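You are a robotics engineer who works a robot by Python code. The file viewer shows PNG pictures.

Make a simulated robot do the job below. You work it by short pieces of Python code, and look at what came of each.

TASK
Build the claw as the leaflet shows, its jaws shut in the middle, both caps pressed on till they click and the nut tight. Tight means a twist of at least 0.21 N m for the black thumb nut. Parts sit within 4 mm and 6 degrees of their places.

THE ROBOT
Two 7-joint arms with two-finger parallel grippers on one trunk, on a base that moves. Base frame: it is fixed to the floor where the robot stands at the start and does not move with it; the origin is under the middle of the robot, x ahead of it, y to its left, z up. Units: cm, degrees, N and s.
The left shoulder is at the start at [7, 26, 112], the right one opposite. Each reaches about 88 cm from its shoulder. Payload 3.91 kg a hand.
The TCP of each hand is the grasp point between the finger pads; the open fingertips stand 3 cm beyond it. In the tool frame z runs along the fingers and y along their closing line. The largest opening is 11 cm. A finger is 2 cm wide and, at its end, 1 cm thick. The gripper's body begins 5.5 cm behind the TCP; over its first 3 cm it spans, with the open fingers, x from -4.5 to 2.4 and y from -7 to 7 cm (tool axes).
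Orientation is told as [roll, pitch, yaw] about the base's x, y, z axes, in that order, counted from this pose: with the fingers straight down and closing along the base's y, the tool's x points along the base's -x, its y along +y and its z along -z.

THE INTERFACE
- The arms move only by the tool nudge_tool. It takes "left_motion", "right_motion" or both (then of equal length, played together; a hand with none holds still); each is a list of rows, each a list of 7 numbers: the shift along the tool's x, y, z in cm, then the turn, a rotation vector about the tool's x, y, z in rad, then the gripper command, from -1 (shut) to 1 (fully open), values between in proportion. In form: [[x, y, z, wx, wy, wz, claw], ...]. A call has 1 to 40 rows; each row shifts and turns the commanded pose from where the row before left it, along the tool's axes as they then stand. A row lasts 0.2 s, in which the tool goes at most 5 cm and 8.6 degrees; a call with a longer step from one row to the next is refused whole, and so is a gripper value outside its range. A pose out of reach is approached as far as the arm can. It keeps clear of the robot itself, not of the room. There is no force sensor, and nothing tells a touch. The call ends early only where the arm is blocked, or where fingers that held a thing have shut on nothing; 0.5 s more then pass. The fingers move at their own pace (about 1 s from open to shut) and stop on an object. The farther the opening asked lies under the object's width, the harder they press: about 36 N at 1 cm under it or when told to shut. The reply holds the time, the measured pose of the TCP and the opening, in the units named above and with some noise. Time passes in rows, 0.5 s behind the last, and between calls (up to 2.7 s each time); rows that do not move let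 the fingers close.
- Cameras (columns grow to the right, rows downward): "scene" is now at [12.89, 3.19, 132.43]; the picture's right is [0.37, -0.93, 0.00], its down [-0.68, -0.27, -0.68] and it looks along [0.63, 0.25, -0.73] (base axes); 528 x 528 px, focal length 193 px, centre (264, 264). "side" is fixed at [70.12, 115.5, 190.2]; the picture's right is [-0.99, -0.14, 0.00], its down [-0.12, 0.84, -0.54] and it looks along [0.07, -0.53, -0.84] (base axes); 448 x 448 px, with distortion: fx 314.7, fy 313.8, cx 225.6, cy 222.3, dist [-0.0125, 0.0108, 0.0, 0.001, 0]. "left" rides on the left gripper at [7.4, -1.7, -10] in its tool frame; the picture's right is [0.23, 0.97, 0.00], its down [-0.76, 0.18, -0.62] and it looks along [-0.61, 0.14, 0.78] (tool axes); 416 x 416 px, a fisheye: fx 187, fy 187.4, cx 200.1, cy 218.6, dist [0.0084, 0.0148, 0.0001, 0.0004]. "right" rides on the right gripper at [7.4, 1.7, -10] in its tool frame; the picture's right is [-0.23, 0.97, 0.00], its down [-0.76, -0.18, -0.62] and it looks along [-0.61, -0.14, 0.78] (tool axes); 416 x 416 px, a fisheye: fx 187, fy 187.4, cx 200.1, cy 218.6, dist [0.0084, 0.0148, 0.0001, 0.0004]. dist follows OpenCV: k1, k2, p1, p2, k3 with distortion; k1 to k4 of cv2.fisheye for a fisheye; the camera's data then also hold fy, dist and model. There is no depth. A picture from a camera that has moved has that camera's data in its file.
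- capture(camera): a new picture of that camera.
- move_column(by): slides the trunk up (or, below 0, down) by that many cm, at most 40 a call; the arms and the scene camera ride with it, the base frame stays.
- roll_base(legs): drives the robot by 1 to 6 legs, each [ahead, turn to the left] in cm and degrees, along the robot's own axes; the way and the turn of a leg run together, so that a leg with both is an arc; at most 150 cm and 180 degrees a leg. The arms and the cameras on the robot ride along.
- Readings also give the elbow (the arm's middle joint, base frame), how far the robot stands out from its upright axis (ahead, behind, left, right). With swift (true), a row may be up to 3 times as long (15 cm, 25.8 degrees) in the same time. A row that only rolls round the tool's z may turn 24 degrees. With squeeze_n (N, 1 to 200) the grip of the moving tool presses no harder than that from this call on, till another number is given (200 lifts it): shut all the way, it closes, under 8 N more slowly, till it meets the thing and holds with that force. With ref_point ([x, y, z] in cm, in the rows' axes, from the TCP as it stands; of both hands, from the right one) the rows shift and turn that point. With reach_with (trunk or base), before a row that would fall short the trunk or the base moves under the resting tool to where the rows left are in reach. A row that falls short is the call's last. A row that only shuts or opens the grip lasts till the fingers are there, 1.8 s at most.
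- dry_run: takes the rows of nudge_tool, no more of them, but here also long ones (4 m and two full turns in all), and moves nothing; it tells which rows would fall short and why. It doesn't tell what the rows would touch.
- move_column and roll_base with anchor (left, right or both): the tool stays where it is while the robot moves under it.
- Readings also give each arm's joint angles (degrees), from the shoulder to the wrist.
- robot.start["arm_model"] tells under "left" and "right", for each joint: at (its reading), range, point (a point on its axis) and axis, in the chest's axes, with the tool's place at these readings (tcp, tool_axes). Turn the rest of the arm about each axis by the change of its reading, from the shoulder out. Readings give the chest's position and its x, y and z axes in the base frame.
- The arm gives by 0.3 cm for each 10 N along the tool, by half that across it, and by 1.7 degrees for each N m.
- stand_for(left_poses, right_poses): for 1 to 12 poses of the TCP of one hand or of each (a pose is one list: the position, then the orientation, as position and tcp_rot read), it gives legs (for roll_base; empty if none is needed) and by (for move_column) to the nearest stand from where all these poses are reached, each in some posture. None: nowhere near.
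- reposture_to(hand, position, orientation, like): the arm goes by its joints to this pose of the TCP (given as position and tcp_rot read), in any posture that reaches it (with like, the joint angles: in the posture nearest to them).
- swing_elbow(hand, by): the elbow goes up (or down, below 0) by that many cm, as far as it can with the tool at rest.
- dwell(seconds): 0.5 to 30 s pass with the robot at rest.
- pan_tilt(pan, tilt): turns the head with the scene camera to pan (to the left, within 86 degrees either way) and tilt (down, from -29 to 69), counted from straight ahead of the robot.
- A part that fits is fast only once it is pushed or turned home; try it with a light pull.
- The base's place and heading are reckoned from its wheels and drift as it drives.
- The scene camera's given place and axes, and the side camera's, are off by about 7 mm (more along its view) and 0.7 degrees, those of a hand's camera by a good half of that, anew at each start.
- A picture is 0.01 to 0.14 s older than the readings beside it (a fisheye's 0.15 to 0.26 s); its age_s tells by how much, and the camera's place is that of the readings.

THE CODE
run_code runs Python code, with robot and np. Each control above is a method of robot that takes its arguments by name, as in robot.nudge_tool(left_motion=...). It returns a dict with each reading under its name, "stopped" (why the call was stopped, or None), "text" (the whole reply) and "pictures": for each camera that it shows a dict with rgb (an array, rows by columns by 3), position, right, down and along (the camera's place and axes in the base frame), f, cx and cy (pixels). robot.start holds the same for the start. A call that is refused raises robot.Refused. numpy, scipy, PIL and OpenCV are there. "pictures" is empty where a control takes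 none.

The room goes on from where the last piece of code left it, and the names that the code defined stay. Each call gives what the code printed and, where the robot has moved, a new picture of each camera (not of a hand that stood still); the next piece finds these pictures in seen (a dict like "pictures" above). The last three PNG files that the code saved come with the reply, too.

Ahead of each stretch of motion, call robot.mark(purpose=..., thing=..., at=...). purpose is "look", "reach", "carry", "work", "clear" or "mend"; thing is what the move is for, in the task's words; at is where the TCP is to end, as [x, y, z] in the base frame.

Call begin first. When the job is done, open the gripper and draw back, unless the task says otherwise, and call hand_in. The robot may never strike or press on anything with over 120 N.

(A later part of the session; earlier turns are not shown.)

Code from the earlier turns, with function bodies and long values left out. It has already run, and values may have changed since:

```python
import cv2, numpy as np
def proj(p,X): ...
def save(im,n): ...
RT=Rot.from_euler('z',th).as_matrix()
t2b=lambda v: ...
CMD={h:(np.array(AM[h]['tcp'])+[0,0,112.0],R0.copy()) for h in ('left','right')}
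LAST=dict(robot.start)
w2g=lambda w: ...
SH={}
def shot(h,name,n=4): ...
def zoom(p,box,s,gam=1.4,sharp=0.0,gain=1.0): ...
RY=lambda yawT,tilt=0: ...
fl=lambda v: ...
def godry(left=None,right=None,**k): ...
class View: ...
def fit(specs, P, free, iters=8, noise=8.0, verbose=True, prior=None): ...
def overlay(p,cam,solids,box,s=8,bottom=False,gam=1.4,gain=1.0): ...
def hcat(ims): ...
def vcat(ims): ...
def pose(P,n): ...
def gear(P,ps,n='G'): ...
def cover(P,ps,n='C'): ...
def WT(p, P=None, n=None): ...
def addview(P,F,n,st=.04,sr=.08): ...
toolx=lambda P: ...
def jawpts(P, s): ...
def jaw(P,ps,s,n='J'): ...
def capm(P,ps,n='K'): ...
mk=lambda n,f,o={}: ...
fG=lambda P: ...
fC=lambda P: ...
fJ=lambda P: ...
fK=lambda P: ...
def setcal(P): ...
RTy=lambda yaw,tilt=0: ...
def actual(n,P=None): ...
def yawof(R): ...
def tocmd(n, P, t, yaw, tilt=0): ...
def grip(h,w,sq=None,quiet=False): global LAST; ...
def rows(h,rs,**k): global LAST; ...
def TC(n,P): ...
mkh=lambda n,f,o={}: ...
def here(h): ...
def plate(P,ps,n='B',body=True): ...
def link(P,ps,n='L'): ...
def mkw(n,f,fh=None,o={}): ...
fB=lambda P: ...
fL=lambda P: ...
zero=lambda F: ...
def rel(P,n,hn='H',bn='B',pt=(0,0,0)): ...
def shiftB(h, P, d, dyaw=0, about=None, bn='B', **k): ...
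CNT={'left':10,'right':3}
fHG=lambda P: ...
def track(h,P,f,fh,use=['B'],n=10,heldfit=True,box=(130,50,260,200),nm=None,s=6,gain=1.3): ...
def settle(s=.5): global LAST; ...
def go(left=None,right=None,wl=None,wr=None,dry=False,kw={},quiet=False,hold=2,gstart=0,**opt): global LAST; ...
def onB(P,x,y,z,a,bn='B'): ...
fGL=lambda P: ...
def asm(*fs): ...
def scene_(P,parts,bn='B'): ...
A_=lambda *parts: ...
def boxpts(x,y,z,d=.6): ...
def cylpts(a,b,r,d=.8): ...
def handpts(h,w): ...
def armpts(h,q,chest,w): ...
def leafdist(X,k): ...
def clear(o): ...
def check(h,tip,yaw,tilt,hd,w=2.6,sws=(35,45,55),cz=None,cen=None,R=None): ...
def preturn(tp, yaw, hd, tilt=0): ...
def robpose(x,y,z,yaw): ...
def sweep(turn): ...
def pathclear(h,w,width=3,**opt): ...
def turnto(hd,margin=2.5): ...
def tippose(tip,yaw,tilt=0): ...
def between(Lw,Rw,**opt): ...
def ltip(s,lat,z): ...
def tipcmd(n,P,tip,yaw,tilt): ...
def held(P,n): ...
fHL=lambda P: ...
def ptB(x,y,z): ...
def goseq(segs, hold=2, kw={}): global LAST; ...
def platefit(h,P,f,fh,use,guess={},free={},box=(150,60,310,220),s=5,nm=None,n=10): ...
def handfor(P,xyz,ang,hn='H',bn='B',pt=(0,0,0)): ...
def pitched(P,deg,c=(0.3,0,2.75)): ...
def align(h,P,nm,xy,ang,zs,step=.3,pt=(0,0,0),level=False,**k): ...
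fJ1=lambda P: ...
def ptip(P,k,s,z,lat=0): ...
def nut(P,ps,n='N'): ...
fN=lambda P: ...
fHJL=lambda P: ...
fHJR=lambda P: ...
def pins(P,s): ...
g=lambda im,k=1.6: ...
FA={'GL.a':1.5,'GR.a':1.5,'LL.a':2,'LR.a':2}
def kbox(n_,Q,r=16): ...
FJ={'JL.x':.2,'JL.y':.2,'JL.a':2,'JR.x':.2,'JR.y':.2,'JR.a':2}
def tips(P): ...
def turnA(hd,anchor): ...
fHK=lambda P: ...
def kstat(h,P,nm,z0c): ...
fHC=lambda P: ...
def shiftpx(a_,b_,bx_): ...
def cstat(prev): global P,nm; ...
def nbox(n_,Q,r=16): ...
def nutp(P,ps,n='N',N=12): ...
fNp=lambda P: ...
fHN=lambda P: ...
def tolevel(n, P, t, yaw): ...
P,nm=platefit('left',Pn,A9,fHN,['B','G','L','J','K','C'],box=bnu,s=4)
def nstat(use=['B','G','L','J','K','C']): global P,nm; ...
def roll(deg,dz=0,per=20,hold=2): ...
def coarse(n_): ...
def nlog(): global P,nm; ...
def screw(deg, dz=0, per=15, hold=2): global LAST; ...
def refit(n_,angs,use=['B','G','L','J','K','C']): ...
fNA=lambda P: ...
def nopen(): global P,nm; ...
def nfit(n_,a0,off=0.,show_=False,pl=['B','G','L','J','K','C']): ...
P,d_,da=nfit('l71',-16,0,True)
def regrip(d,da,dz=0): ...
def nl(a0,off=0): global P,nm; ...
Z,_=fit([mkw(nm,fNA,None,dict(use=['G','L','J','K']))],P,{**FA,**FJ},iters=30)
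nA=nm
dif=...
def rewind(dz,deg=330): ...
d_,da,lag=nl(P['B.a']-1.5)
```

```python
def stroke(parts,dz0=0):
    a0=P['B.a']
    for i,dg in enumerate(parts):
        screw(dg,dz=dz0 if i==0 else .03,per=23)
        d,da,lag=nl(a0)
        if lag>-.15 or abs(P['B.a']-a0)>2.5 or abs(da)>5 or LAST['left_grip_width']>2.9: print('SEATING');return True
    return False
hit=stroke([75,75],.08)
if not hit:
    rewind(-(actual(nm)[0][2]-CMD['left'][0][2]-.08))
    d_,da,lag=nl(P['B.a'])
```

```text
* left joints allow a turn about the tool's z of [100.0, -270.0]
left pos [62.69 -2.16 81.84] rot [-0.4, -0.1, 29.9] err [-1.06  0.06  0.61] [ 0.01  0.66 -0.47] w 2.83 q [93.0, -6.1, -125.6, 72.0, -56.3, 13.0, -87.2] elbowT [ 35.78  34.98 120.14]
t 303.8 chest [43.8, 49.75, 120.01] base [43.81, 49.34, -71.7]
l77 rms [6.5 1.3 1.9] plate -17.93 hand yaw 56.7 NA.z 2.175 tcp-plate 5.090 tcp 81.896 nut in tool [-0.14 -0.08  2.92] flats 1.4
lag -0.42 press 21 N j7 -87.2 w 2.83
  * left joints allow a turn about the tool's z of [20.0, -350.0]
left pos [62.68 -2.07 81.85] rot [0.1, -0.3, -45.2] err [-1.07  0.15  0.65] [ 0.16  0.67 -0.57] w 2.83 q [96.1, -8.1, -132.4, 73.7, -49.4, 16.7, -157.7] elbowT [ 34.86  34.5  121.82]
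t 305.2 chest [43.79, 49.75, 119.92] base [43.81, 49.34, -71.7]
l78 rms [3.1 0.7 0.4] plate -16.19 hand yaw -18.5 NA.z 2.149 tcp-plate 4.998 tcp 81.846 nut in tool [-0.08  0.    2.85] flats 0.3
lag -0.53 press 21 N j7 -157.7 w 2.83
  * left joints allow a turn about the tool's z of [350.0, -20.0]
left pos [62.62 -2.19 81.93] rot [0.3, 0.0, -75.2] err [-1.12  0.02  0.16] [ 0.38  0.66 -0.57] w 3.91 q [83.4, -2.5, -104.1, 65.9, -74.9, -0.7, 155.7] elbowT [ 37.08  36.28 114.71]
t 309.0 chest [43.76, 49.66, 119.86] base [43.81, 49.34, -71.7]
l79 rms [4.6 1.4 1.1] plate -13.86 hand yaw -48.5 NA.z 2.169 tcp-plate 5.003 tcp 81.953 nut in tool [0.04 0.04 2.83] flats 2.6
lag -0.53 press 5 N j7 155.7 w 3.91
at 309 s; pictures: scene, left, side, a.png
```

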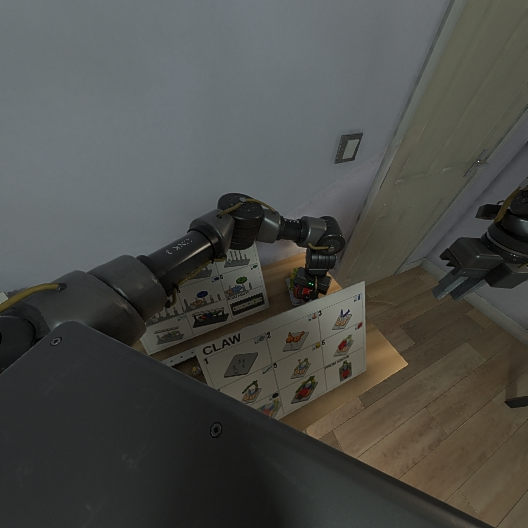

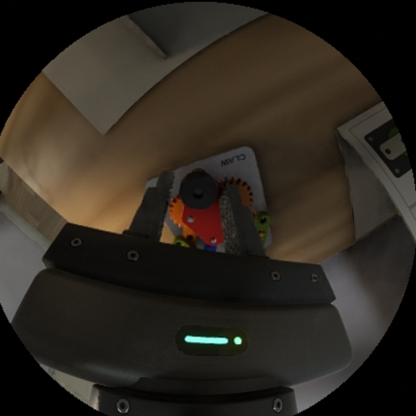

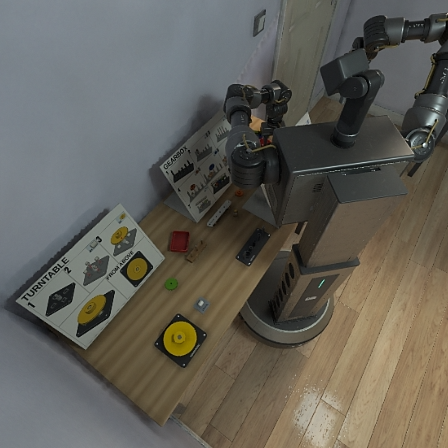

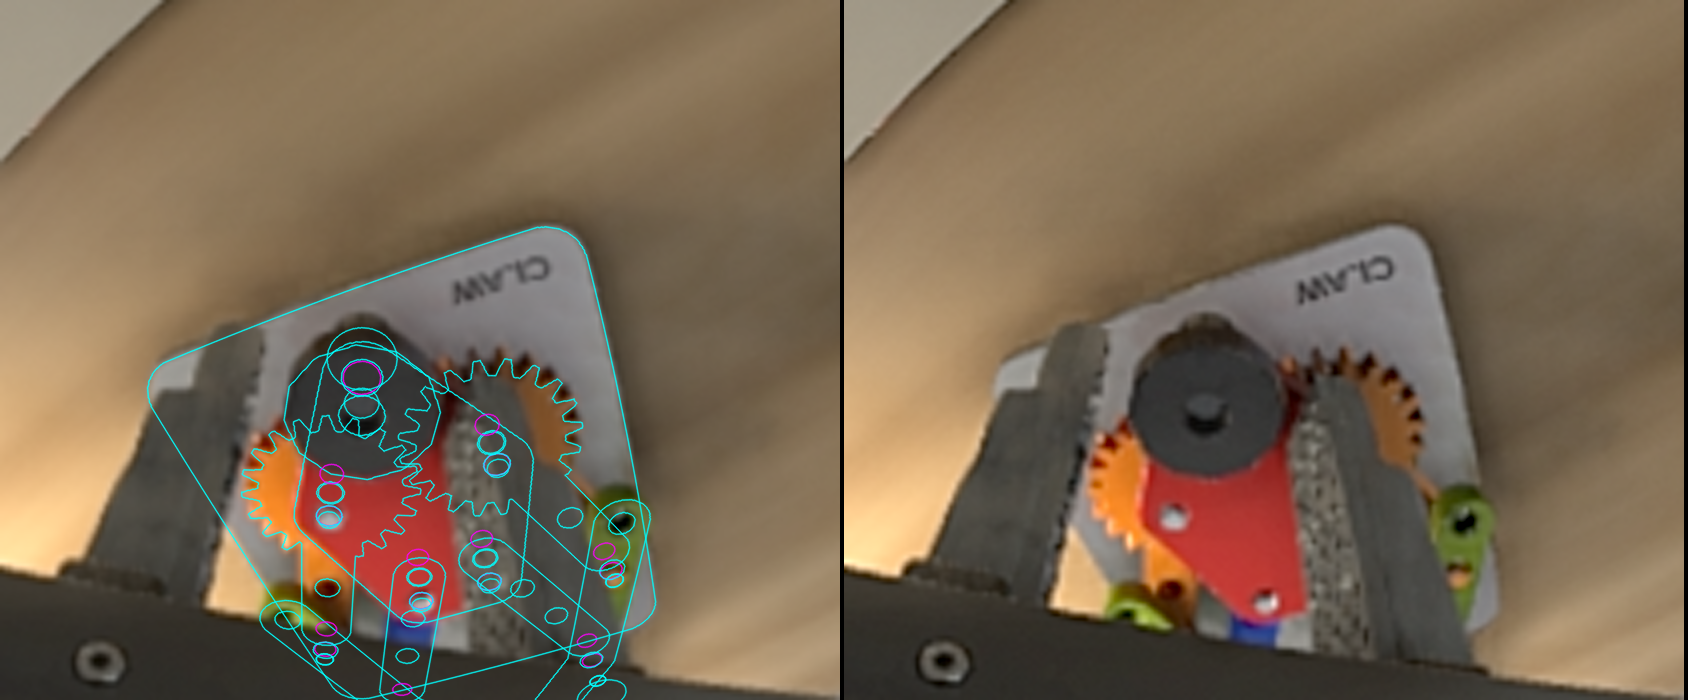

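```python
def stroke(parts,dz0=0):
    for i,dg in enumerate(parts):
        a0=P['B.a']
        screw(dg,dz=dz0 if i==0 else .03,per=23.5)
        d,da,lag=nl(a0)
        if lag>-.15 or abs(P['B.a']-a0)>3 or abs(da)>5 or LAST['left_grip_width']>2.9: print('SEATING');return True
    return False
regrip(d_,da*.5)
hit=stroke([102,78,75,75],.25)
```

```text
* left joints allow a turn about the tool's z of [350.0, -20.0]
left pos [62.79 -2.12 81.91] rot [0.3, -0.1, -74.0] err [-0.99  0.05  0.44] [ 0.29  0.64 -0.68] w 2.8 q [83.2, -2.4, -103.9, 65.6, -75.1, -0.9, 156.5] elbowT [ 36.9   36.41 114.86]
t 310.1 chest [43.76, 49.78, 120.01] base [43.81, 49.34, -71.7]
  * left joints allow a turn about the tool's z of [250.0, -120.0]
left pos [62.69 -2.11 81.84] rot [0.1, 0.3, -175.9] err [-1.09  0.06  0.62] [ 0.23  0.64 -0.58] w 2.8 q [93.0, -6.1, -125.3, 71.8, -56.8, 13.1, 66.8] elbowT [ 35.68  34.88 120.01]
t 311.6 chest [43.76, 49.8, 119.99] base [43.81, 49.34, -71.7]
l80 rms [5.4 1.1 1.4] plate -16.54 hand yaw -149.2 NA.z 2.210 tcp-plate 5.003 tcp 81.816 nut in tool [0.04 0.01 2.79] flats -1.5
lag -0.55 press 19 N j7 66.8 w 2.8
  * left joints allow a turn about the tool's z of [170.0, -200.0]
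left pos [62.7  -2.05 81.79] rot [-0.2, 0.4, 106.3] err [-1.08  0.12  0.6 ] [-0.03  0.65 -0.39] w 2.8 q [93.2, -6.0, -125.4, 72.4, -56.7, 12.9, -10.7] elbowT [ 35.55  35.01 120.08]
t 312.9 chest [43.71, 49.79, 119.86] base [43.81, 49.34, -71.7]
l81 rms [5.3 1.3 1.6] plate -18.65 hand yaw 133.0 NA.z 2.219 tcp-plate 5.004 tcp 81.861 nut in tool [ 0.03 -0.03  2.79] flats 0.1
lag -0.37 press 21 N j7 -10.7 w 2.8
  * left joints allow a turn about the tool's z of [100.0, -270.0]
left pos [62.74 -2.13 81.8 ] rot [-0.3, -0.1, 31.2] err [-1.04  0.04  0.64] [ 0.1   0.71 -0.49] w 2.76 q [92.4, -5.9, -124.8, 71.6, -57.1, 12.4, -86.7] elbowT [ 35.78  34.93 120.1 ]
t 314.2 chest [43.73, 49.68, 120.23] base [43.81, 49.34, -71.7]
l82 rms [6.7 1.3 1.9] plate -19.11 hand yaw 57.9 NA.z 2.061 tcp-plate 4.978 tcp 81.776 nut in tool [-0.07 -0.06  2.92] flats 0.4
lag -0.50 press 20 N j7 -86.7 w 2.76
  * left joints allow a turn about the tool's z of [20.0, -350.0]
left pos [62.7  -2.09 81.81] rot [0.0, -0.5, -43.9] err [-1.08  0.08  0.68] [-0.04  0.59 -0.59] w 2.76 q [94.9, -7.8, -131.3, 72.9, -50.6, 15.7, -157.6] elbowT [ 35.15  34.63 121.59]
t 315.6 chest [43.75, 49.76, 120.38] base [43.81, 49.34, -71.7]
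l83 rms [2.6 0.5 0.4] plate -16.87 hand yaw -17.1 NA.z 2.002 tcp-plate 4.877 tcp 81.738 nut in tool [-0.04 -0.    2.87] flats 0.1
lag -0.53 press 19 N j7 -157.6 w 2.76
at 316 s; pictures: scene, left, side, a.png
```

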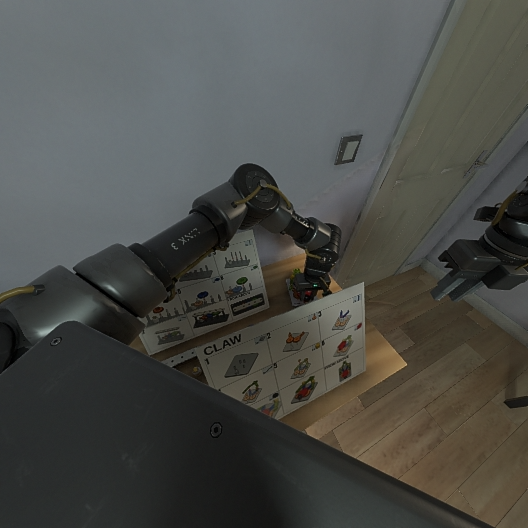

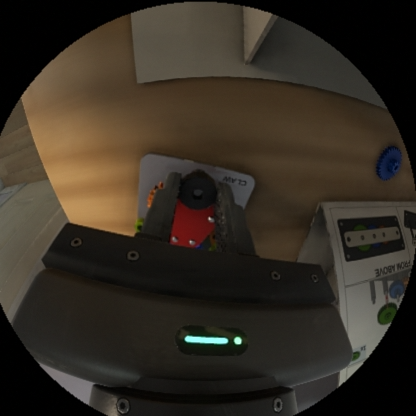

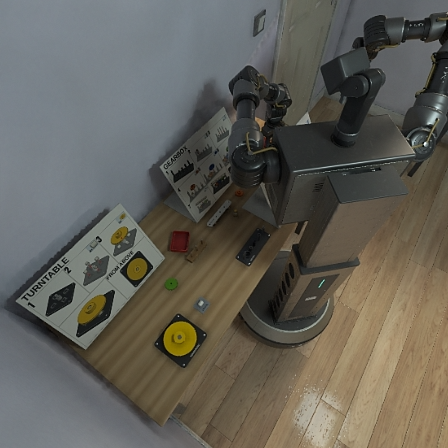

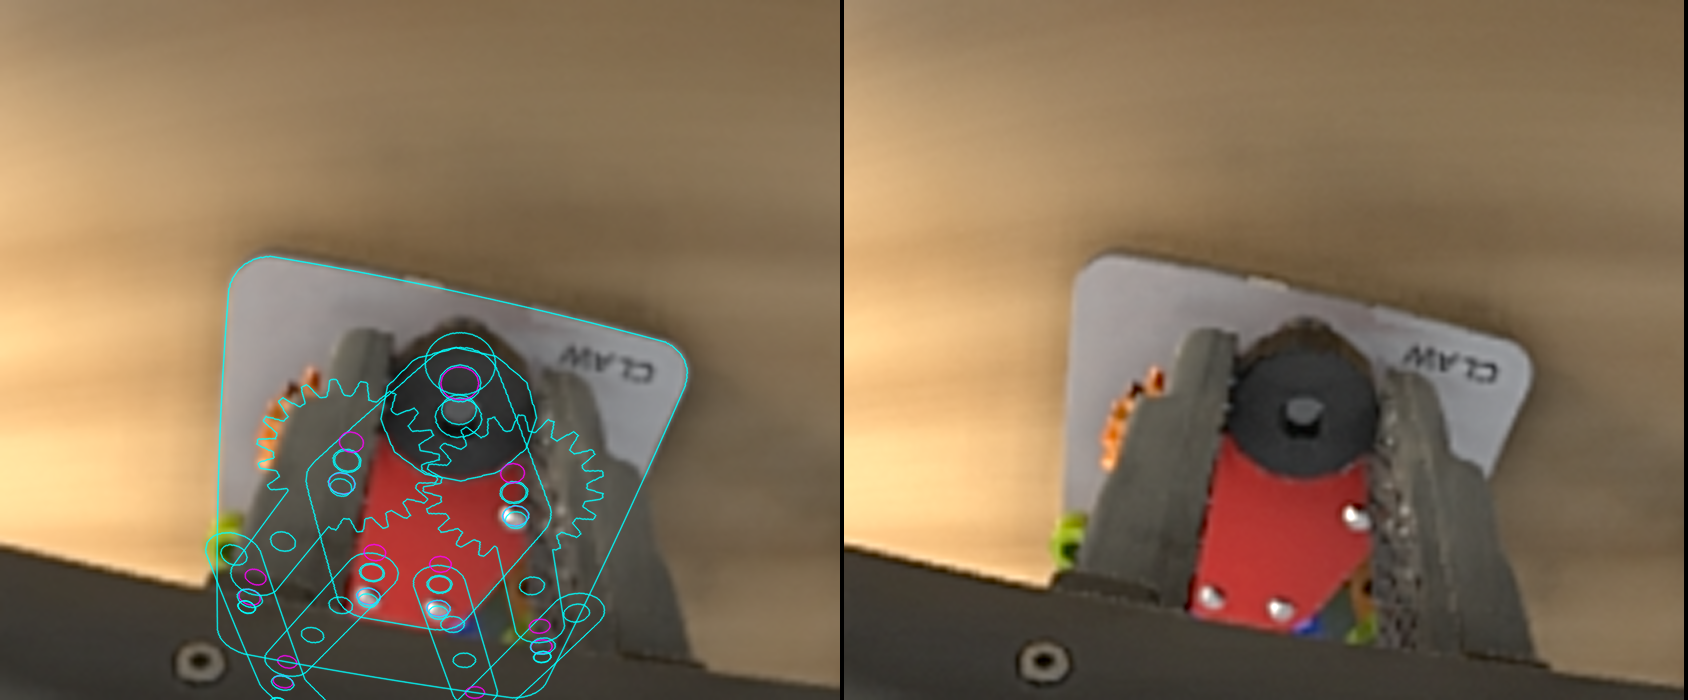

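```python
rewind(-(actual(nm)[0][2]-CMD['left'][0][2]-.02))
d_,da,lag=nl(P['B.a']+1)
assert np.hypot(*d_[:2])<.35 and abs(da)<6
regrip(d_,da*.5)
hit=stroke([55]*6,.3)
```

```text
* left joints allow a turn about the tool's z of [350.0, -20.0]
left pos [62.79 -2.16 81.95] rot [0.6, -0.3, -74.0] err [-0.98  0.01  0.23] [ 0.18  0.29 -0.68] w 3.91 q [82.6, -2.4, -103.5, 65.6, -75.5, -1.8, 156.4] elbowT [ 37.2   36.62 114.72]
t 319.4 chest [43.77, 49.54, 120.23] base [43.81, 49.34, -71.7]
l84 rms [5.4 1.5 1.4] plate -14.32 hand yaw -47.3 NA.z 2.061 tcp-plate 5.013 tcp 81.890 nut in tool [-0.05 -0.04  2.95] flats 2.2
lag -0.65 press 5 N j7 156.4 w 3.91
  * left joints allow a turn about the tool's z of [350.0, -20.0]
left pos [62.78 -2.15 81.83] rot [0.2, -0.4, -72.8] err [-0.98  0.08  0.41] [-0.02  0.64 -0.58] w 2.8 q [82.4, -2.2, -103.1, 65.4, -75.2, -2.0, 157.2] elbowT [ 37.06  36.51 114.79]
t 320.5 chest [43.78, 49.66, 120.31] base [43.81, 49.34, -71.7]
  * left joints allow a turn about the tool's z of [300.0, -70.0]
left pos [62.59 -2.18 81.87] rot [0.3, -0.1, -127.8] err [-1.17  0.05  0.75] [ 0.04  0.77 -0.58] w 2.82 q [87.4, -3.8, -114.4, 68.3, -66.5, 6.1, 107.8] elbowT [ 37.06  35.52 117.22]
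t 321.7 chest [43.8, 49.82, 120.33] base [43.81, 49.34, -71.7]
l85 rms [4.6 0.9 1.3] plate -16.36 hand yaw -101.1 NA.z 2.057 tcp-plate 4.899 tcp 81.791 nut in tool [0.03 0.01 2.84] flats 0.0
lag -0.54 press 21 N j7 107.8 w 2.82
  * left joints allow a turn about the tool's z of [240.0, -130.0]
left pos [62.56 -2.14 81.84] rot [0.0, 0.4, 177.1] err [-1.2   0.09  0.75] [ 0.29  0.55 -0.68] w 2.82 q [92.3, -6.5, -125.9, 71.0, -56.3, 13.2, 59.6] elbowT [ 35.72  35.   120.22]
t 322.9 chest [43.85, 49.92, 120.48] base [43.81, 49.34, -71.7]
l86 rms [5.4 1.1 1.3] plate -16.41 hand yaw -156.1 NA.z 2.110 tcp-plate 4.949 tcp 81.813 nut in tool [0.04 0.01 2.84] flats -0.5
lag -0.59 press 23 N j7 59.6 w 2.82
  * left joints allow a turn about the tool's z of [190.0, -180.0]
left pos [62.67 -1.98 81.72] rot [0.0, 0.3, 122.1] err [-1.09  0.25  0.66] [ 0.05  0.79 -0.68] w 2.82 q [92.3, -5.9, -124.9, 71.5, -57.0, 12.5, 4.2] elbowT [ 36.12  34.95 119.77]
t 323.9 chest [43.76, 49.8, 120.29] base [43.81, 49.34, -71.7]
l87 rms [4.8 1.2 1.4] plate -18.45 hand yaw 148.9 NA.z 2.121 tcp-plate 4.935 tcp 81.726 nut in tool [ 0.05 -0.01  2.81] flats 0.2
lag -0.61 press 21 N j7 4.2 w 2.82
  * left joints allow a turn about the tool's z of [130.0, -240.0]
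left pos [62.71 -1.99 81.69] rot [-0.4, 0.0, 67.3] err [-1.05  0.24  0.66] [ 0.15  0.58 -0.48] w 2.82 q [93.0, -6.6, -127.0, 71.7, -55.0, 13.6, -49.4] elbowT [ 35.5   34.64 120.03]
t 325.2 chest [43.82, 49.77, 120.46] base [43.81, 49.34, -71.7]
l88 rms [6.3 1.2 1.9] plate -16.53 hand yaw 94.1 NA.z 2.017 tcp-plate 4.889 tcp 81.709 nut in tool [-0.   -0.06  2.87] flats 4.6
lag -0.42 press 22 N j7 -49.4 w 2.82
  * left joints allow a turn about the tool's z of [80.0, -290.0]
left pos [62.68 -2.28 81.65] rot [-0.6, -0.1, 13.2] err [-1.08 -0.05  0.65] [-0.27  0.72  0.42] w 2.83 q [92.5, -6.2, -125.8, 71.5, -56.0, 12.7, -104.2] elbowT [ 35.96  34.86 120.13]
t 326.2 chest [43.72, 49.74, 120.29] base [43.81, 49.34, -71.7]
l89 rms [8.  5.1 3.6] plate -18.39 hand yaw 40.0 NA.z 1.960 tcp-plate 5.012 tcp 81.665 nut in tool [-0.15 -0.    3.05] flats 2.6
lag 0.48 press 21 N j7 -104.2 w 2.83
SEATING
at 326 s; pictures: scene, left, side, a.png
```

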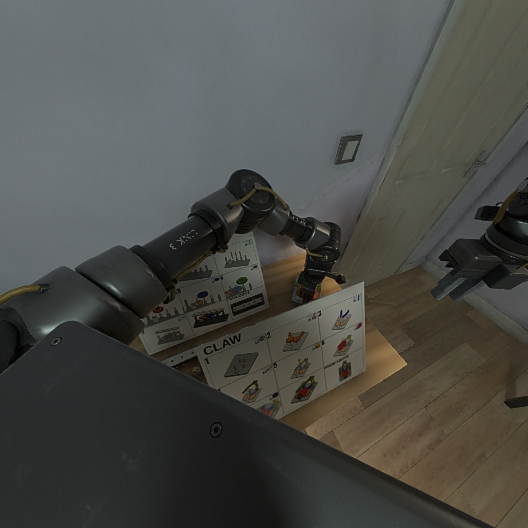

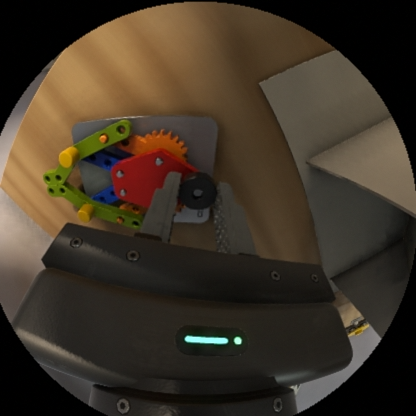

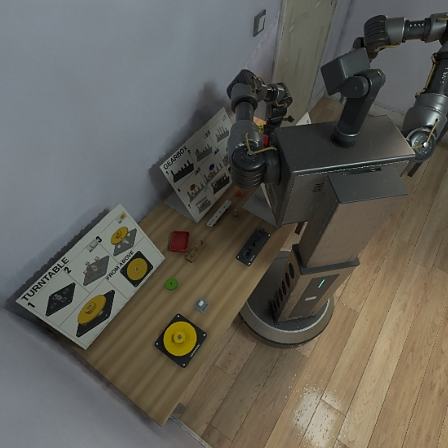

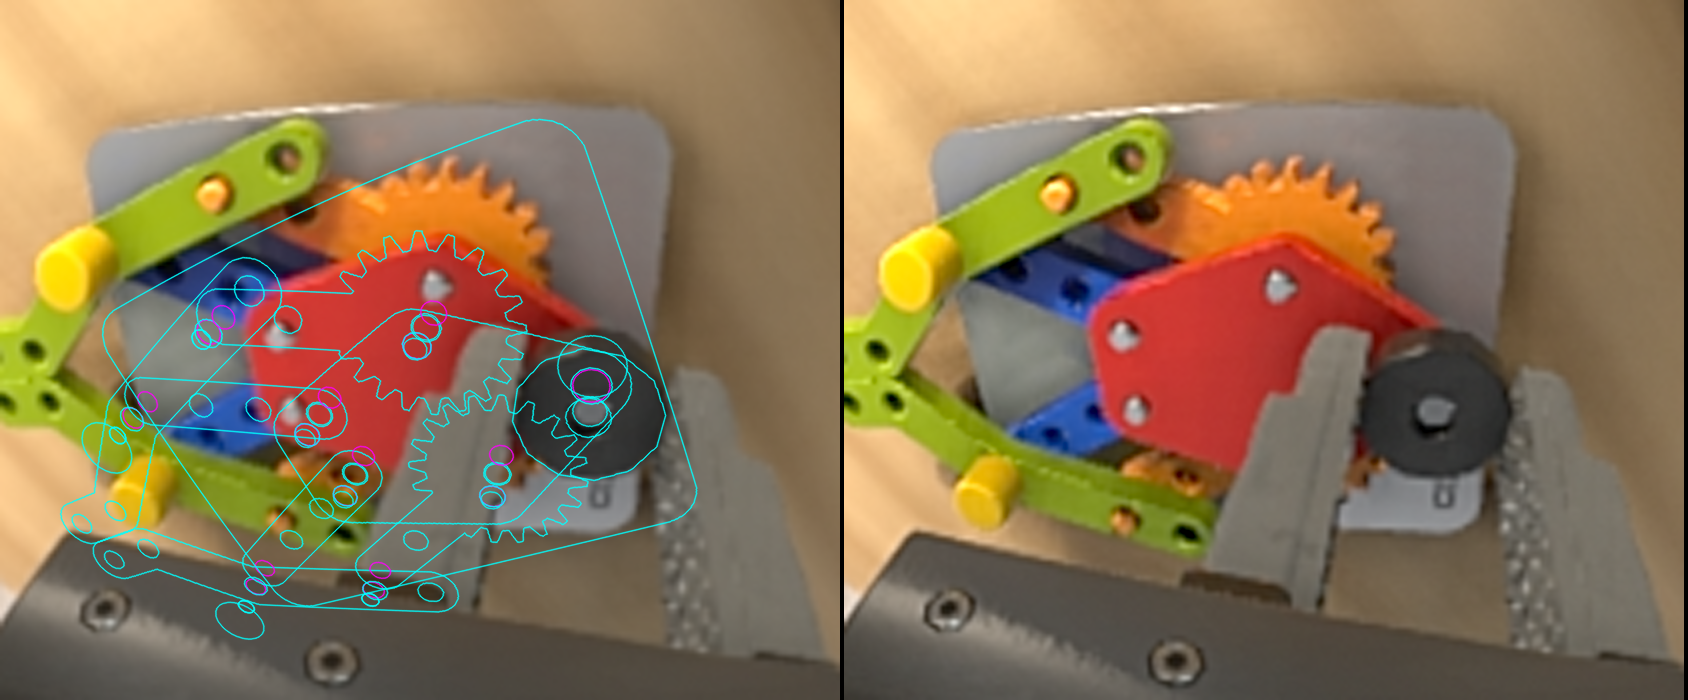

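```python
print(coarse('l89'))
P,d_,da=nfit('l89',coarse('l89'),0,True)
Z,_=fit([mkw('l89',fNA,None,dict(use=['G','L','J','K']))],P,{**FA,**FJ},iters=30);print(tips(Z))
rel89=yawof(actual('l89')[1])-P['B.a'];print('hand-plate',rel89,pose(P,'B')[0])
for n_ in('l69','l77','l82','l88','l89'):
    print(n_,round((yawof(actual(n_)[1])-yawof(RT.T@SH[n_]['cmd'][1])+180)%360-180,2),round(yawof(actual(n_)[1]),1))
```

```text
-41.0
l89 rms [7.8 1.5 2.4] plate -39.42 hand yaw 40.0 NA.z 2.055 tcp-plate 4.847 tcp 81.665 nut in tool [ 0.01 -0.07  2.79] flats 4.6
it 7 last 0.3 rms [[7.1, 1.4, 2.6]]
  GL.a=24.443(0.125)  GR.a=-24.487(0.078)  LL.a=24.806(0.127)  LR.a=-24.373(0.069)  JL.x=4.463(0.009)  JL.y=4.041(0.010)  JL.a=-18.329(0.105)  JR.x=4.334(0.005)  JR.y=-4.030(0.004)  JR.a=18.391(0.066)
[[[ 7.85  2.92]
  [10.43  0.73]
  [12.01  0.71]]

 [[ 7.72 -2.9 ]
  [10.3  -0.71]
  [11.88 -0.7 ]]]
hand-plate 79.37678910572957 [33.28 12.65 76.82]
l69 -0.48 52.1
l77 -0.42 56.7
l82 -0.5 57.9
l88 -0.42 94.1
l89 0.48 40.0
at 326 s; pictures: a.png
```

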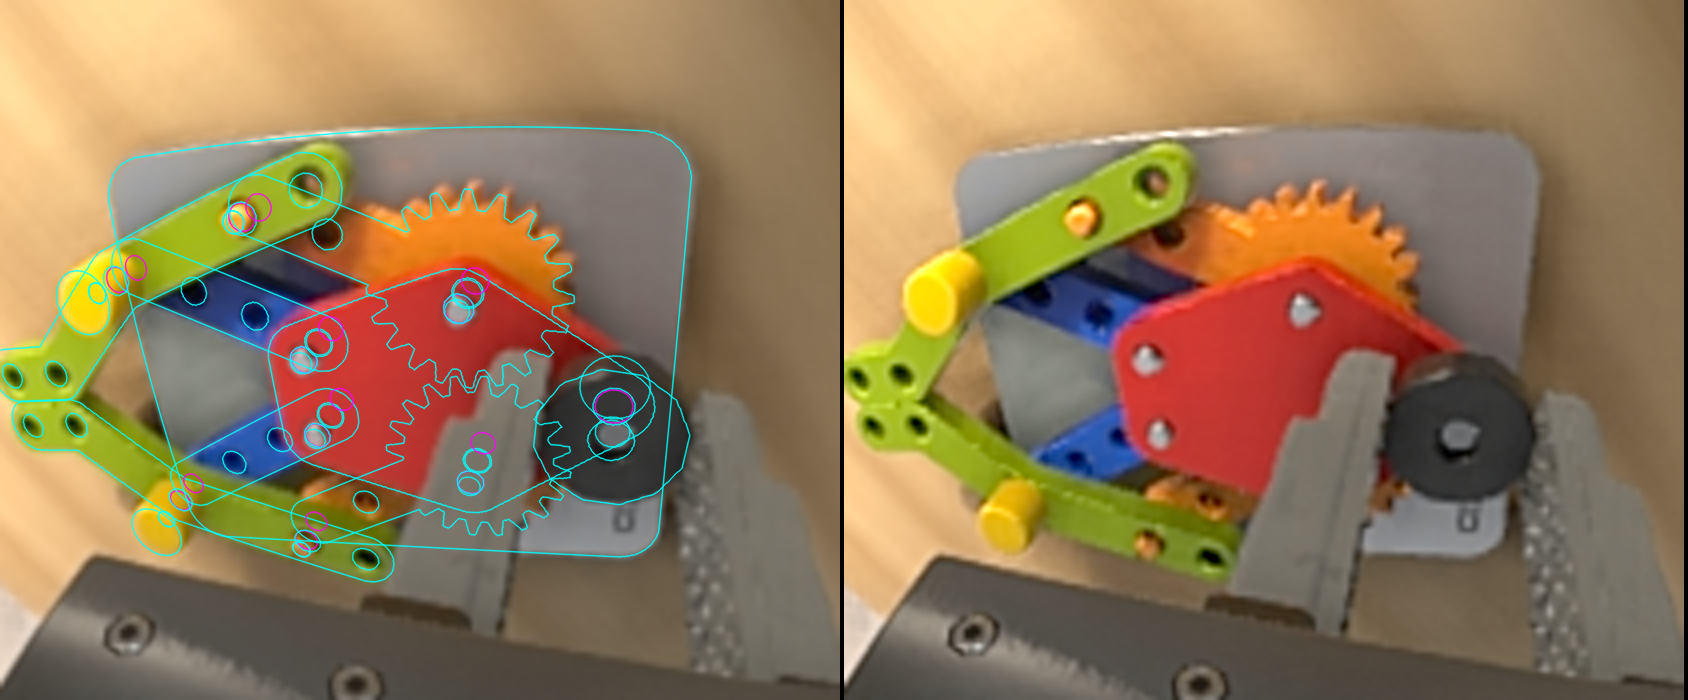

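```python
up=actual('l89')[0][2]-CMD['left'][0][2]-.06
robot.mark(purpose='mend',thing='base plate (turn it back to its first heading)',at=fl(CMD['left'][0]+[0,0,up]))
rows('left',[[0,0,-up/2,0,0,-np.radians(.5)]]*2+[[0]*6])
nl(-39.5);nB=nm;relB=yawof(actual(nm)[1])-P['B.a'];print('hand-plate',relB)
a0=P['B.a']
screw(-48,per=10)
nl(a0+48);print('hand-plate',yawof(actual(nm)[1])-P['B.a'],coarse(nm))
save(hcat([dif('l89',nB,(30,100,260,250),3),dif(nB,nm,(30,100,260,250),3)]),'c.png')
```

```text
* left joints allow a turn about the tool's z of [80.0, -290.0]
left pos [62.67 -2.28 81.65] rot [-0.4, -0.5, 13.1] err [-1.08 -0.05  0.05] [ 0.03  0.37 -0.68] w 2.83 q [92.7, -6.3, -125.7, 71.7, -56.3, 12.7, -104.0] elbowT [ 35.63  34.87 120.08]
t 326.9 chest [43.85, 49.54, 120.21] base [43.81, 49.34, -71.7]
l90 rms [8.  1.7 2.5] plate -38.46 hand yaw 39.9 NA.z 2.037 tcp-plate 4.811 tcp 81.602 nut in tool [ 0.02 -0.06  2.77] flats 4.6
lag -0.62 press -1 N j7 -104.0 w 2.83
hand-plate 78.3197168721757
  * left joints allow a turn about the tool's z of [130.0, -240.0]
left pos [62.73 -2.24 81.76] rot [-0.2, 0.0, 61.0] err [-1.02 -0.01  0.16] [ 0.21  0.78 -0.78] w 2.81 q [87.9, -3.8, -115.3, 68.7, -65.7, 6.7, -62.8] elbowT [ 36.77  35.57 117.57]
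t 328.4 chest [43.85, 49.59, 120.23] base [43.81, 49.34, -71.7]
l91 rms [6.6 1.4 1.8] plate 6.06 hand yaw 87.8 NA.z 2.038 tcp-plate 4.836 tcp 81.737 nut in tool [ 0.03 -0.05  2.8 ] flats 1.4
lag -0.65 press 3 N j7 -62.8 w 2.81
hand-plate 81.76937295065991 5.5
at 328 s; pictures: scene, left, side, a.png, c.png
```

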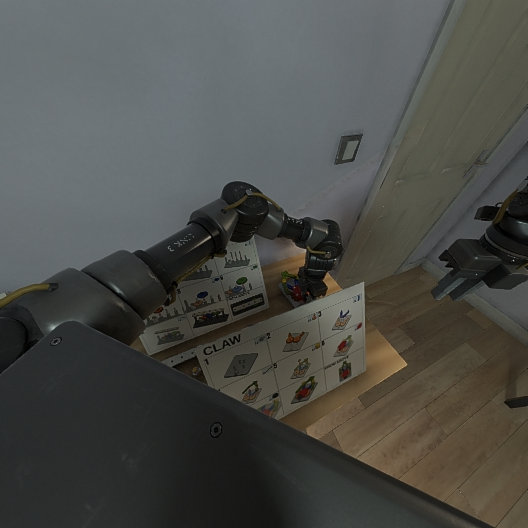

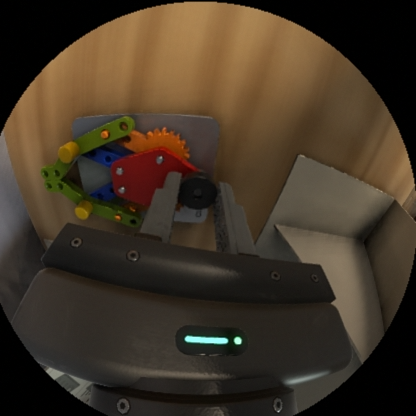

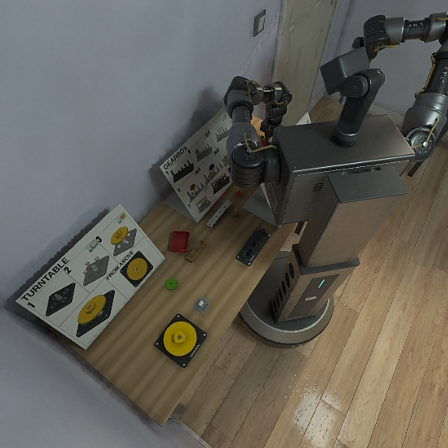

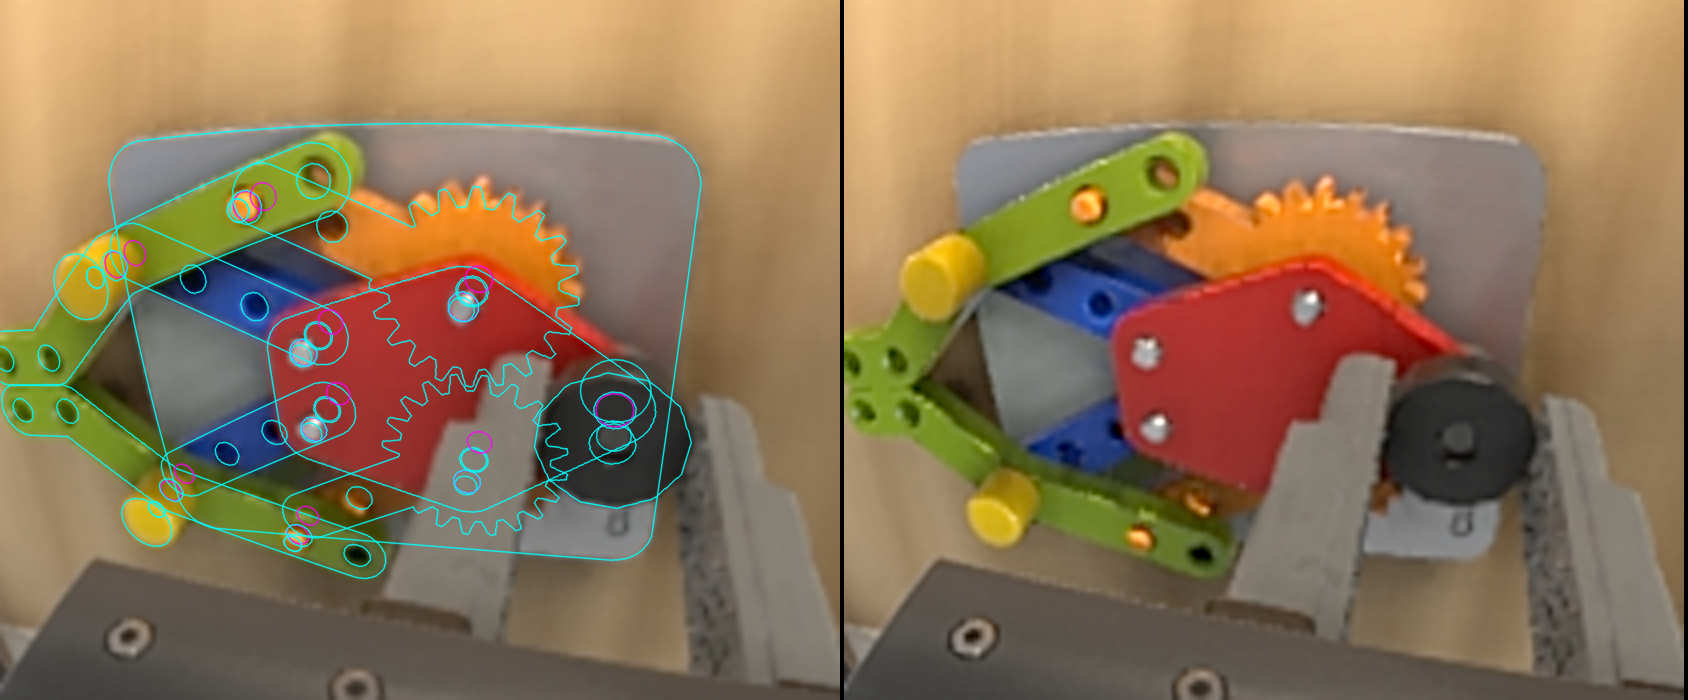

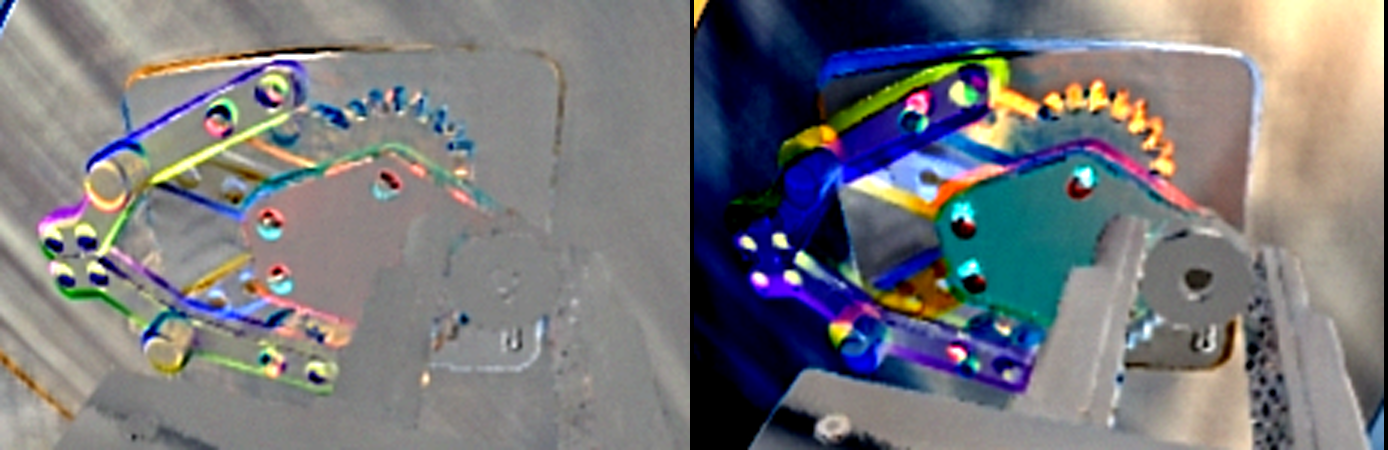

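```python
robot.mark(purpose='work',thing='black thumb nut (tighten)',at=fl(CMD['left'][0]-[0,0,.05]))
rows('left',[[0,0,.3,0,0,0]]*2+[[0,0,0,0,0,np.radians(3)]]*3+[[0]*6]*2)
a0=P['B.a'];nl(a0-3);print('hand-plate',yawof(actual(nm)[1])-P['B.a'],coarse(nm))
```

```text
* left joints allow a turn about the tool's z of [120.0, -250.0]
left pos [62.74 -2.1  81.71] rot [-0.6, 0.1, 53.2] err [-1.02  0.13  0.71] [-0.15  0.54  0.42] w 2.86 q [88.5, -4.3, -117.0, 68.9, -64.3, 7.4, -69.7] elbowT [ 36.57  35.5  117.64]
t 329.9 chest [43.82, 49.71, 120.18] base [43.81, 49.34, -71.7]
l92 rms [5.9 1.4 1.7] plate 5.38 hand yaw 79.9 NA.z 2.039 tcp-plate 4.699 tcp 81.637 nut in tool [ 0.06 -0.04  2.66] flats 6.7
lag 0.46 press 20 N j7 -69.7 w 2.86
hand-plate 74.56698125311127 4.0
at 330 s; pictures: scene, left, side, a.png
```

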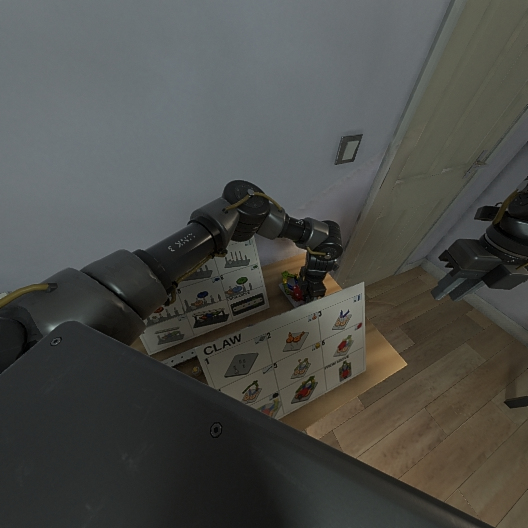

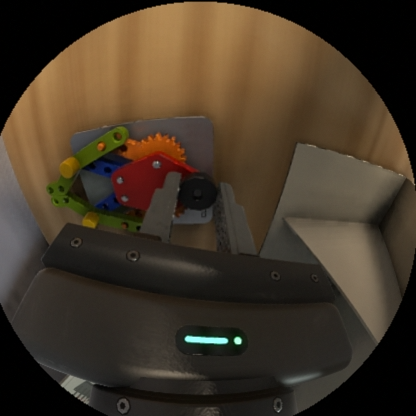

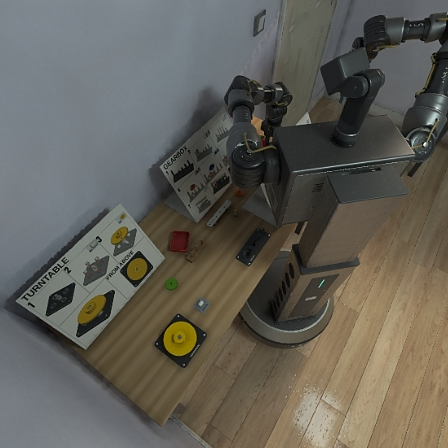

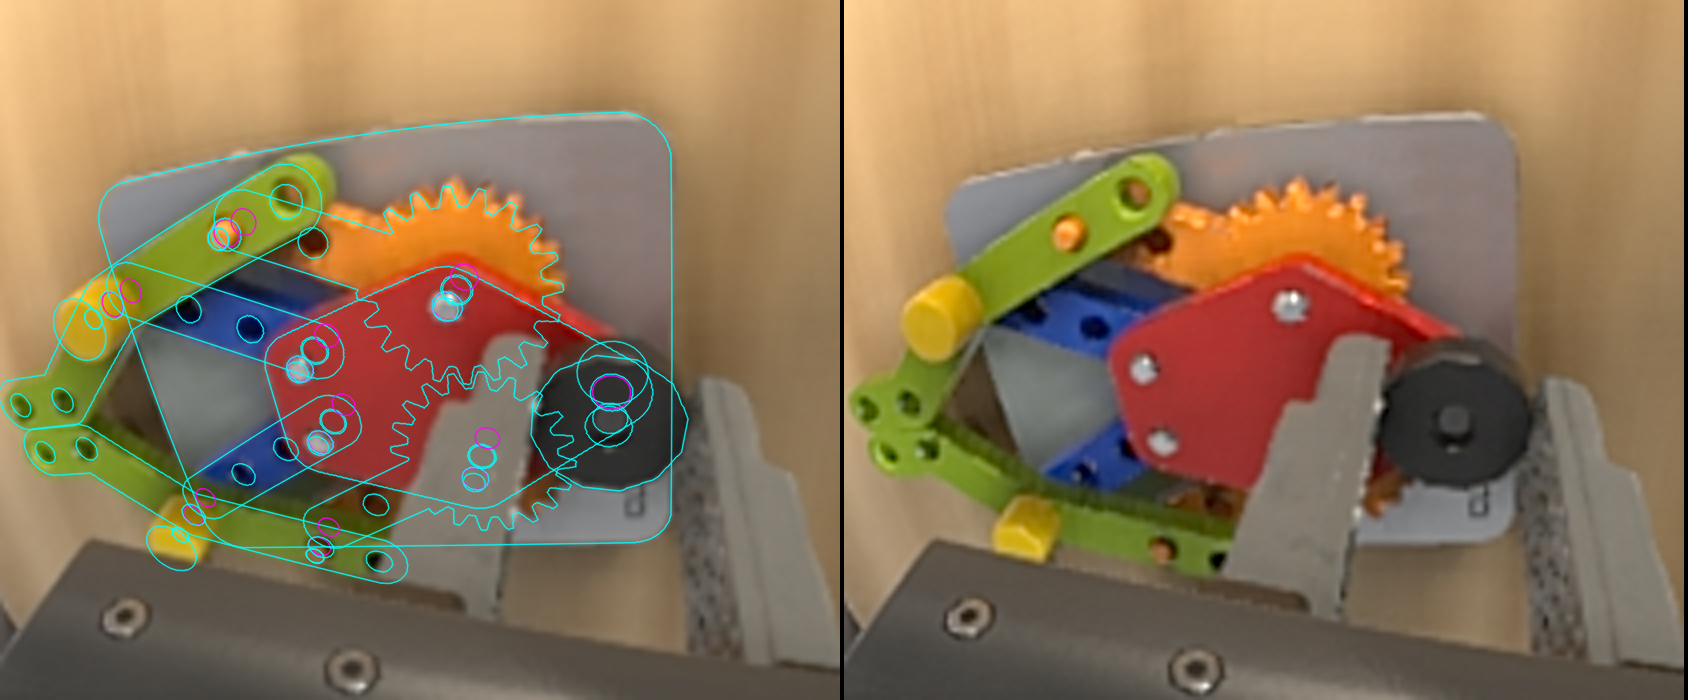

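```python
up=actual(nm)[0][2]-CMD['left'][0][2]-.03
robot.mark(purpose='clear',thing='black thumb nut',at=fl(t2b([33,17,110])))
p0,R_=CMD['left'];p1=p0+[0,0,up];pt_,yl=here('left')
Lw=[(p1+[0,0,3],R_),(t2b([33,15.5,89.5]),RY(yl+35,0))]
print(pathclear('left',Lw,4))
goseq([dict(left=[(p1,R_)],n=2,ease=False),dict(left=[(p1,R_)],n=3,wl=4.2),dict(left=Lw,step=2.5,rnd=1)])
CNT['left']+=1;nm='l%d'%CNT['left'];shot('left',nm,12)
Pf={**P,'B.z':76.82};F={'B.x':.4,'B.y':.4,'B.a':3,'B.z':.15};addview(Pf,F,nm,.001,.1)
Pf,_=fit([mkw(nm,fNA,None,dict(use=['B','G','C']))],Pf,F,iters=40)
Pf,_=fit([mkw(nm,fNA,None,dict(use=['B','G','L','J','K','C','N']))],Pf,{**F,**FA,**FJ,'JL.z':.2,'JR.z':.2,'KL.z':.2,'KR.z':.2,'CV.z':.2,'CV.a':1,'NA.z':.2},iters=40)
print(tips(Pf));s_=mkw(nm,fNA,None,{})
u=proj(WT(nm,Pf),(pose(Pf,'B')[0]+pose(Pf,'B')[1]@[4,0,1])[None])[0];bx_=(int(u[0])-80,int(u[1])-75,int(u[0])+80,int(u[1])+75)
save(hcat([overlay(SH[nm],*s_[1](Pf),bx_,5,gain=1.3),zoom(SH[nm],bx_,5,sharp=.5,gain=1.3)]),'a.png')
```

```text
fing:12.0g body:7.9c flange:9.2c cam:12.9c j6:6.9c j5:6.4c
  * left joints allow a turn about the tool's z of [160.0, -210.0]
left pos [63.97 -2.41 89.73] rot [0.7, -0.3, 87.1] err [-0.98  0.07  0.23] [ 0.33  0.69 -0.68] w 4.26 q [95.9, -0.5, -111.6, 74.6, -70.1, 12.0, -35.2] elbowT [ 38.44  37.27 123.14]
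t 333.1 chest [43.73, 49.59, 120.49] base [43.81, 49.34, -71.7]
it 6 last 0.2 rms [[5.7, 1.4, 1.7]]
  B.x=33.940(0.018)  B.y=15.078(0.010)  B.a=4.726(0.101)  B.z=76.865(0.020)  l93.x=0.000(0.001)  l93.y=0.000(0.001)  l93.z=-0.000(0.001)  l93.rx=0.093(0.047)  l93.ry=-0.024(0.084)  l93.rz=0.039(0.090)
it 9 last 0.2 rms [[5.0, 1.2, 1.4]]
  B.x=33.943(0.018)  B.y=15.090(0.010)  B.a=4.610(0.111)  B.z=76.837(0.023)  l93.x=-0.000(0.001)  l93.y=0.000(0.001)  l93.z=-0.000(0.001)  l93.rx=0.060(0.047)  l93.ry=-0.004(0.081)  l93.rz=0.084(0.082)  GL.a=25.031(0.359)  GR.a=-24.880(0.201)  LL.a=25.429(0.190)  LR.a=-24.046(0.209)  JL.x=4.290(0.022)  JL.y=3.948(0.024)  JL.a=-16.960(0.149)  JR.x=4.286(0.016)  JR.y=-4.084(0.013)  JR.a=19.049(0.130)  JL.z=0.133(0.058)  JR.z=0.277(0.055)  KL.z=-0.068(0.030)  KR.z=-0.185(0.050)  CV.z=0.106(0.030)  CV.a=-0.577(0.313)  NA.z=2.102(0.043)
[[[ 7.71  2.91]
  [10.34  0.78]
  [11.91  0.8 ]]

 [[ 7.66 -2.92]
  [10.21 -0.69]
  [11.79 -0.66]]]
at 333 s; pictures: scene, left, side, a.png
```

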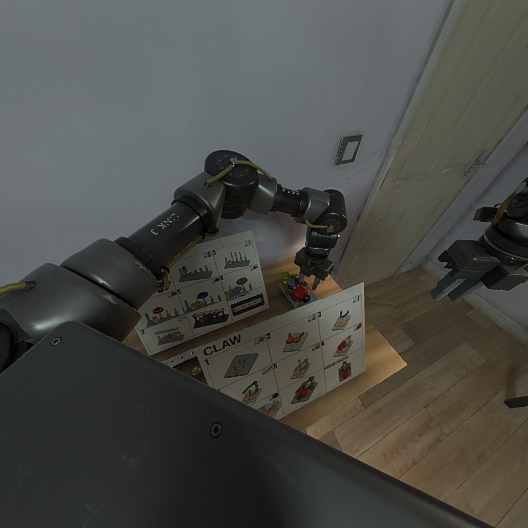

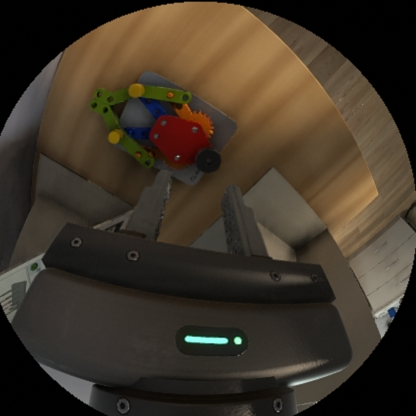

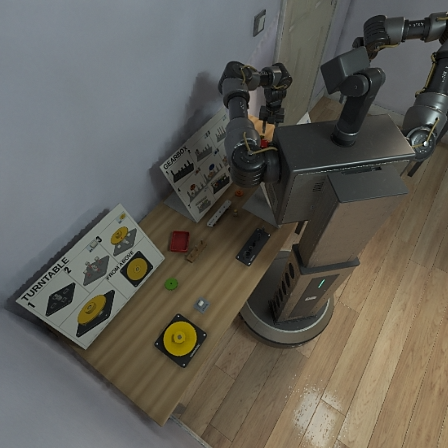

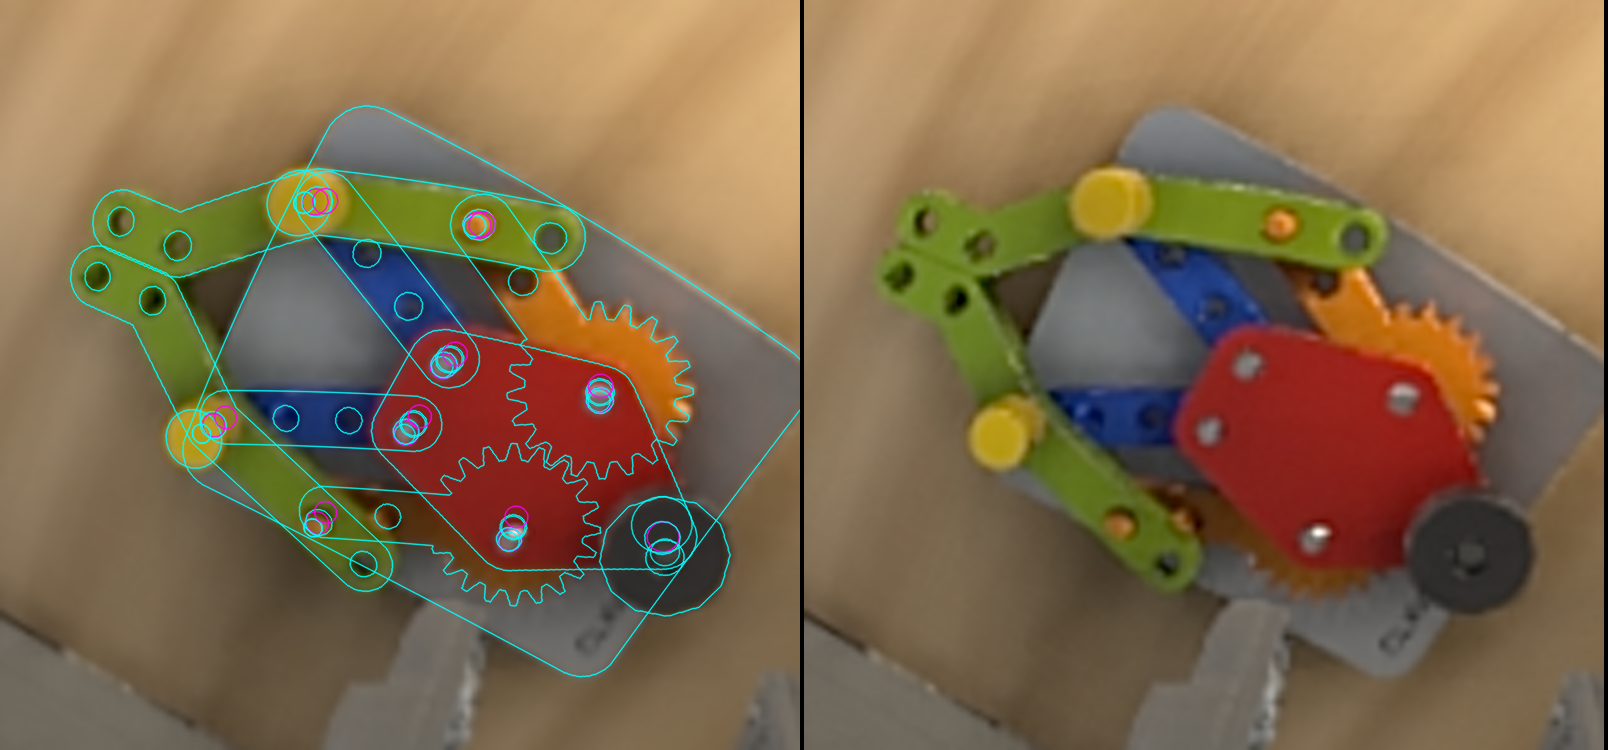

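```python
import inspect
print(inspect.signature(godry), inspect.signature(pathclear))
print(here('left'), CMD['left'])
wps=[(t2b([33,17,110]),CMD['left'][1])]
print(wps[0][0])
print(pathclear('left',wps,4.2))
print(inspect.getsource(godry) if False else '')
```

```text
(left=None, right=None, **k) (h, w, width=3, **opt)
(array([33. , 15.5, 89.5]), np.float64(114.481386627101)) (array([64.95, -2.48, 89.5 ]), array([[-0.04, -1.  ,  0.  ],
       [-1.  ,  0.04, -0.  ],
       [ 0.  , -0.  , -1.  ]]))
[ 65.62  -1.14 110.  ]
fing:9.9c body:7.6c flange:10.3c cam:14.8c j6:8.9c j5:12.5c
at 333 s; pictures: none, as the robot has not moved
```

```python
robot.mark(purpose='clear',thing='black thumb nut',at=[float(v) for v in wps[0][0]])
r=godry(left=wps)
print(here('left'))
```

```text
* left joints allow a turn about the tool's z of [160.0, -210.0]
left pos [ 64.89  -1.28 109.98] rot [0.7, -0.2, 87.0] err [-0.73 -0.14 -0.02] [ 0.23  0.69 -0.78] w 4.26 q [123.5, 0.4, -116.7, 81.2, -68.7, 37.6, -31.3] elbowT [ 35.06  41.33 140.35]
t 335.1 chest [43.92, 49.55, 120.33] base [43.81, 49.34, -71.7]
(array([ 33.,  17., 110.]), np.float64(114.481386627101))
at 335 s; pictures: scene, left, side
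```

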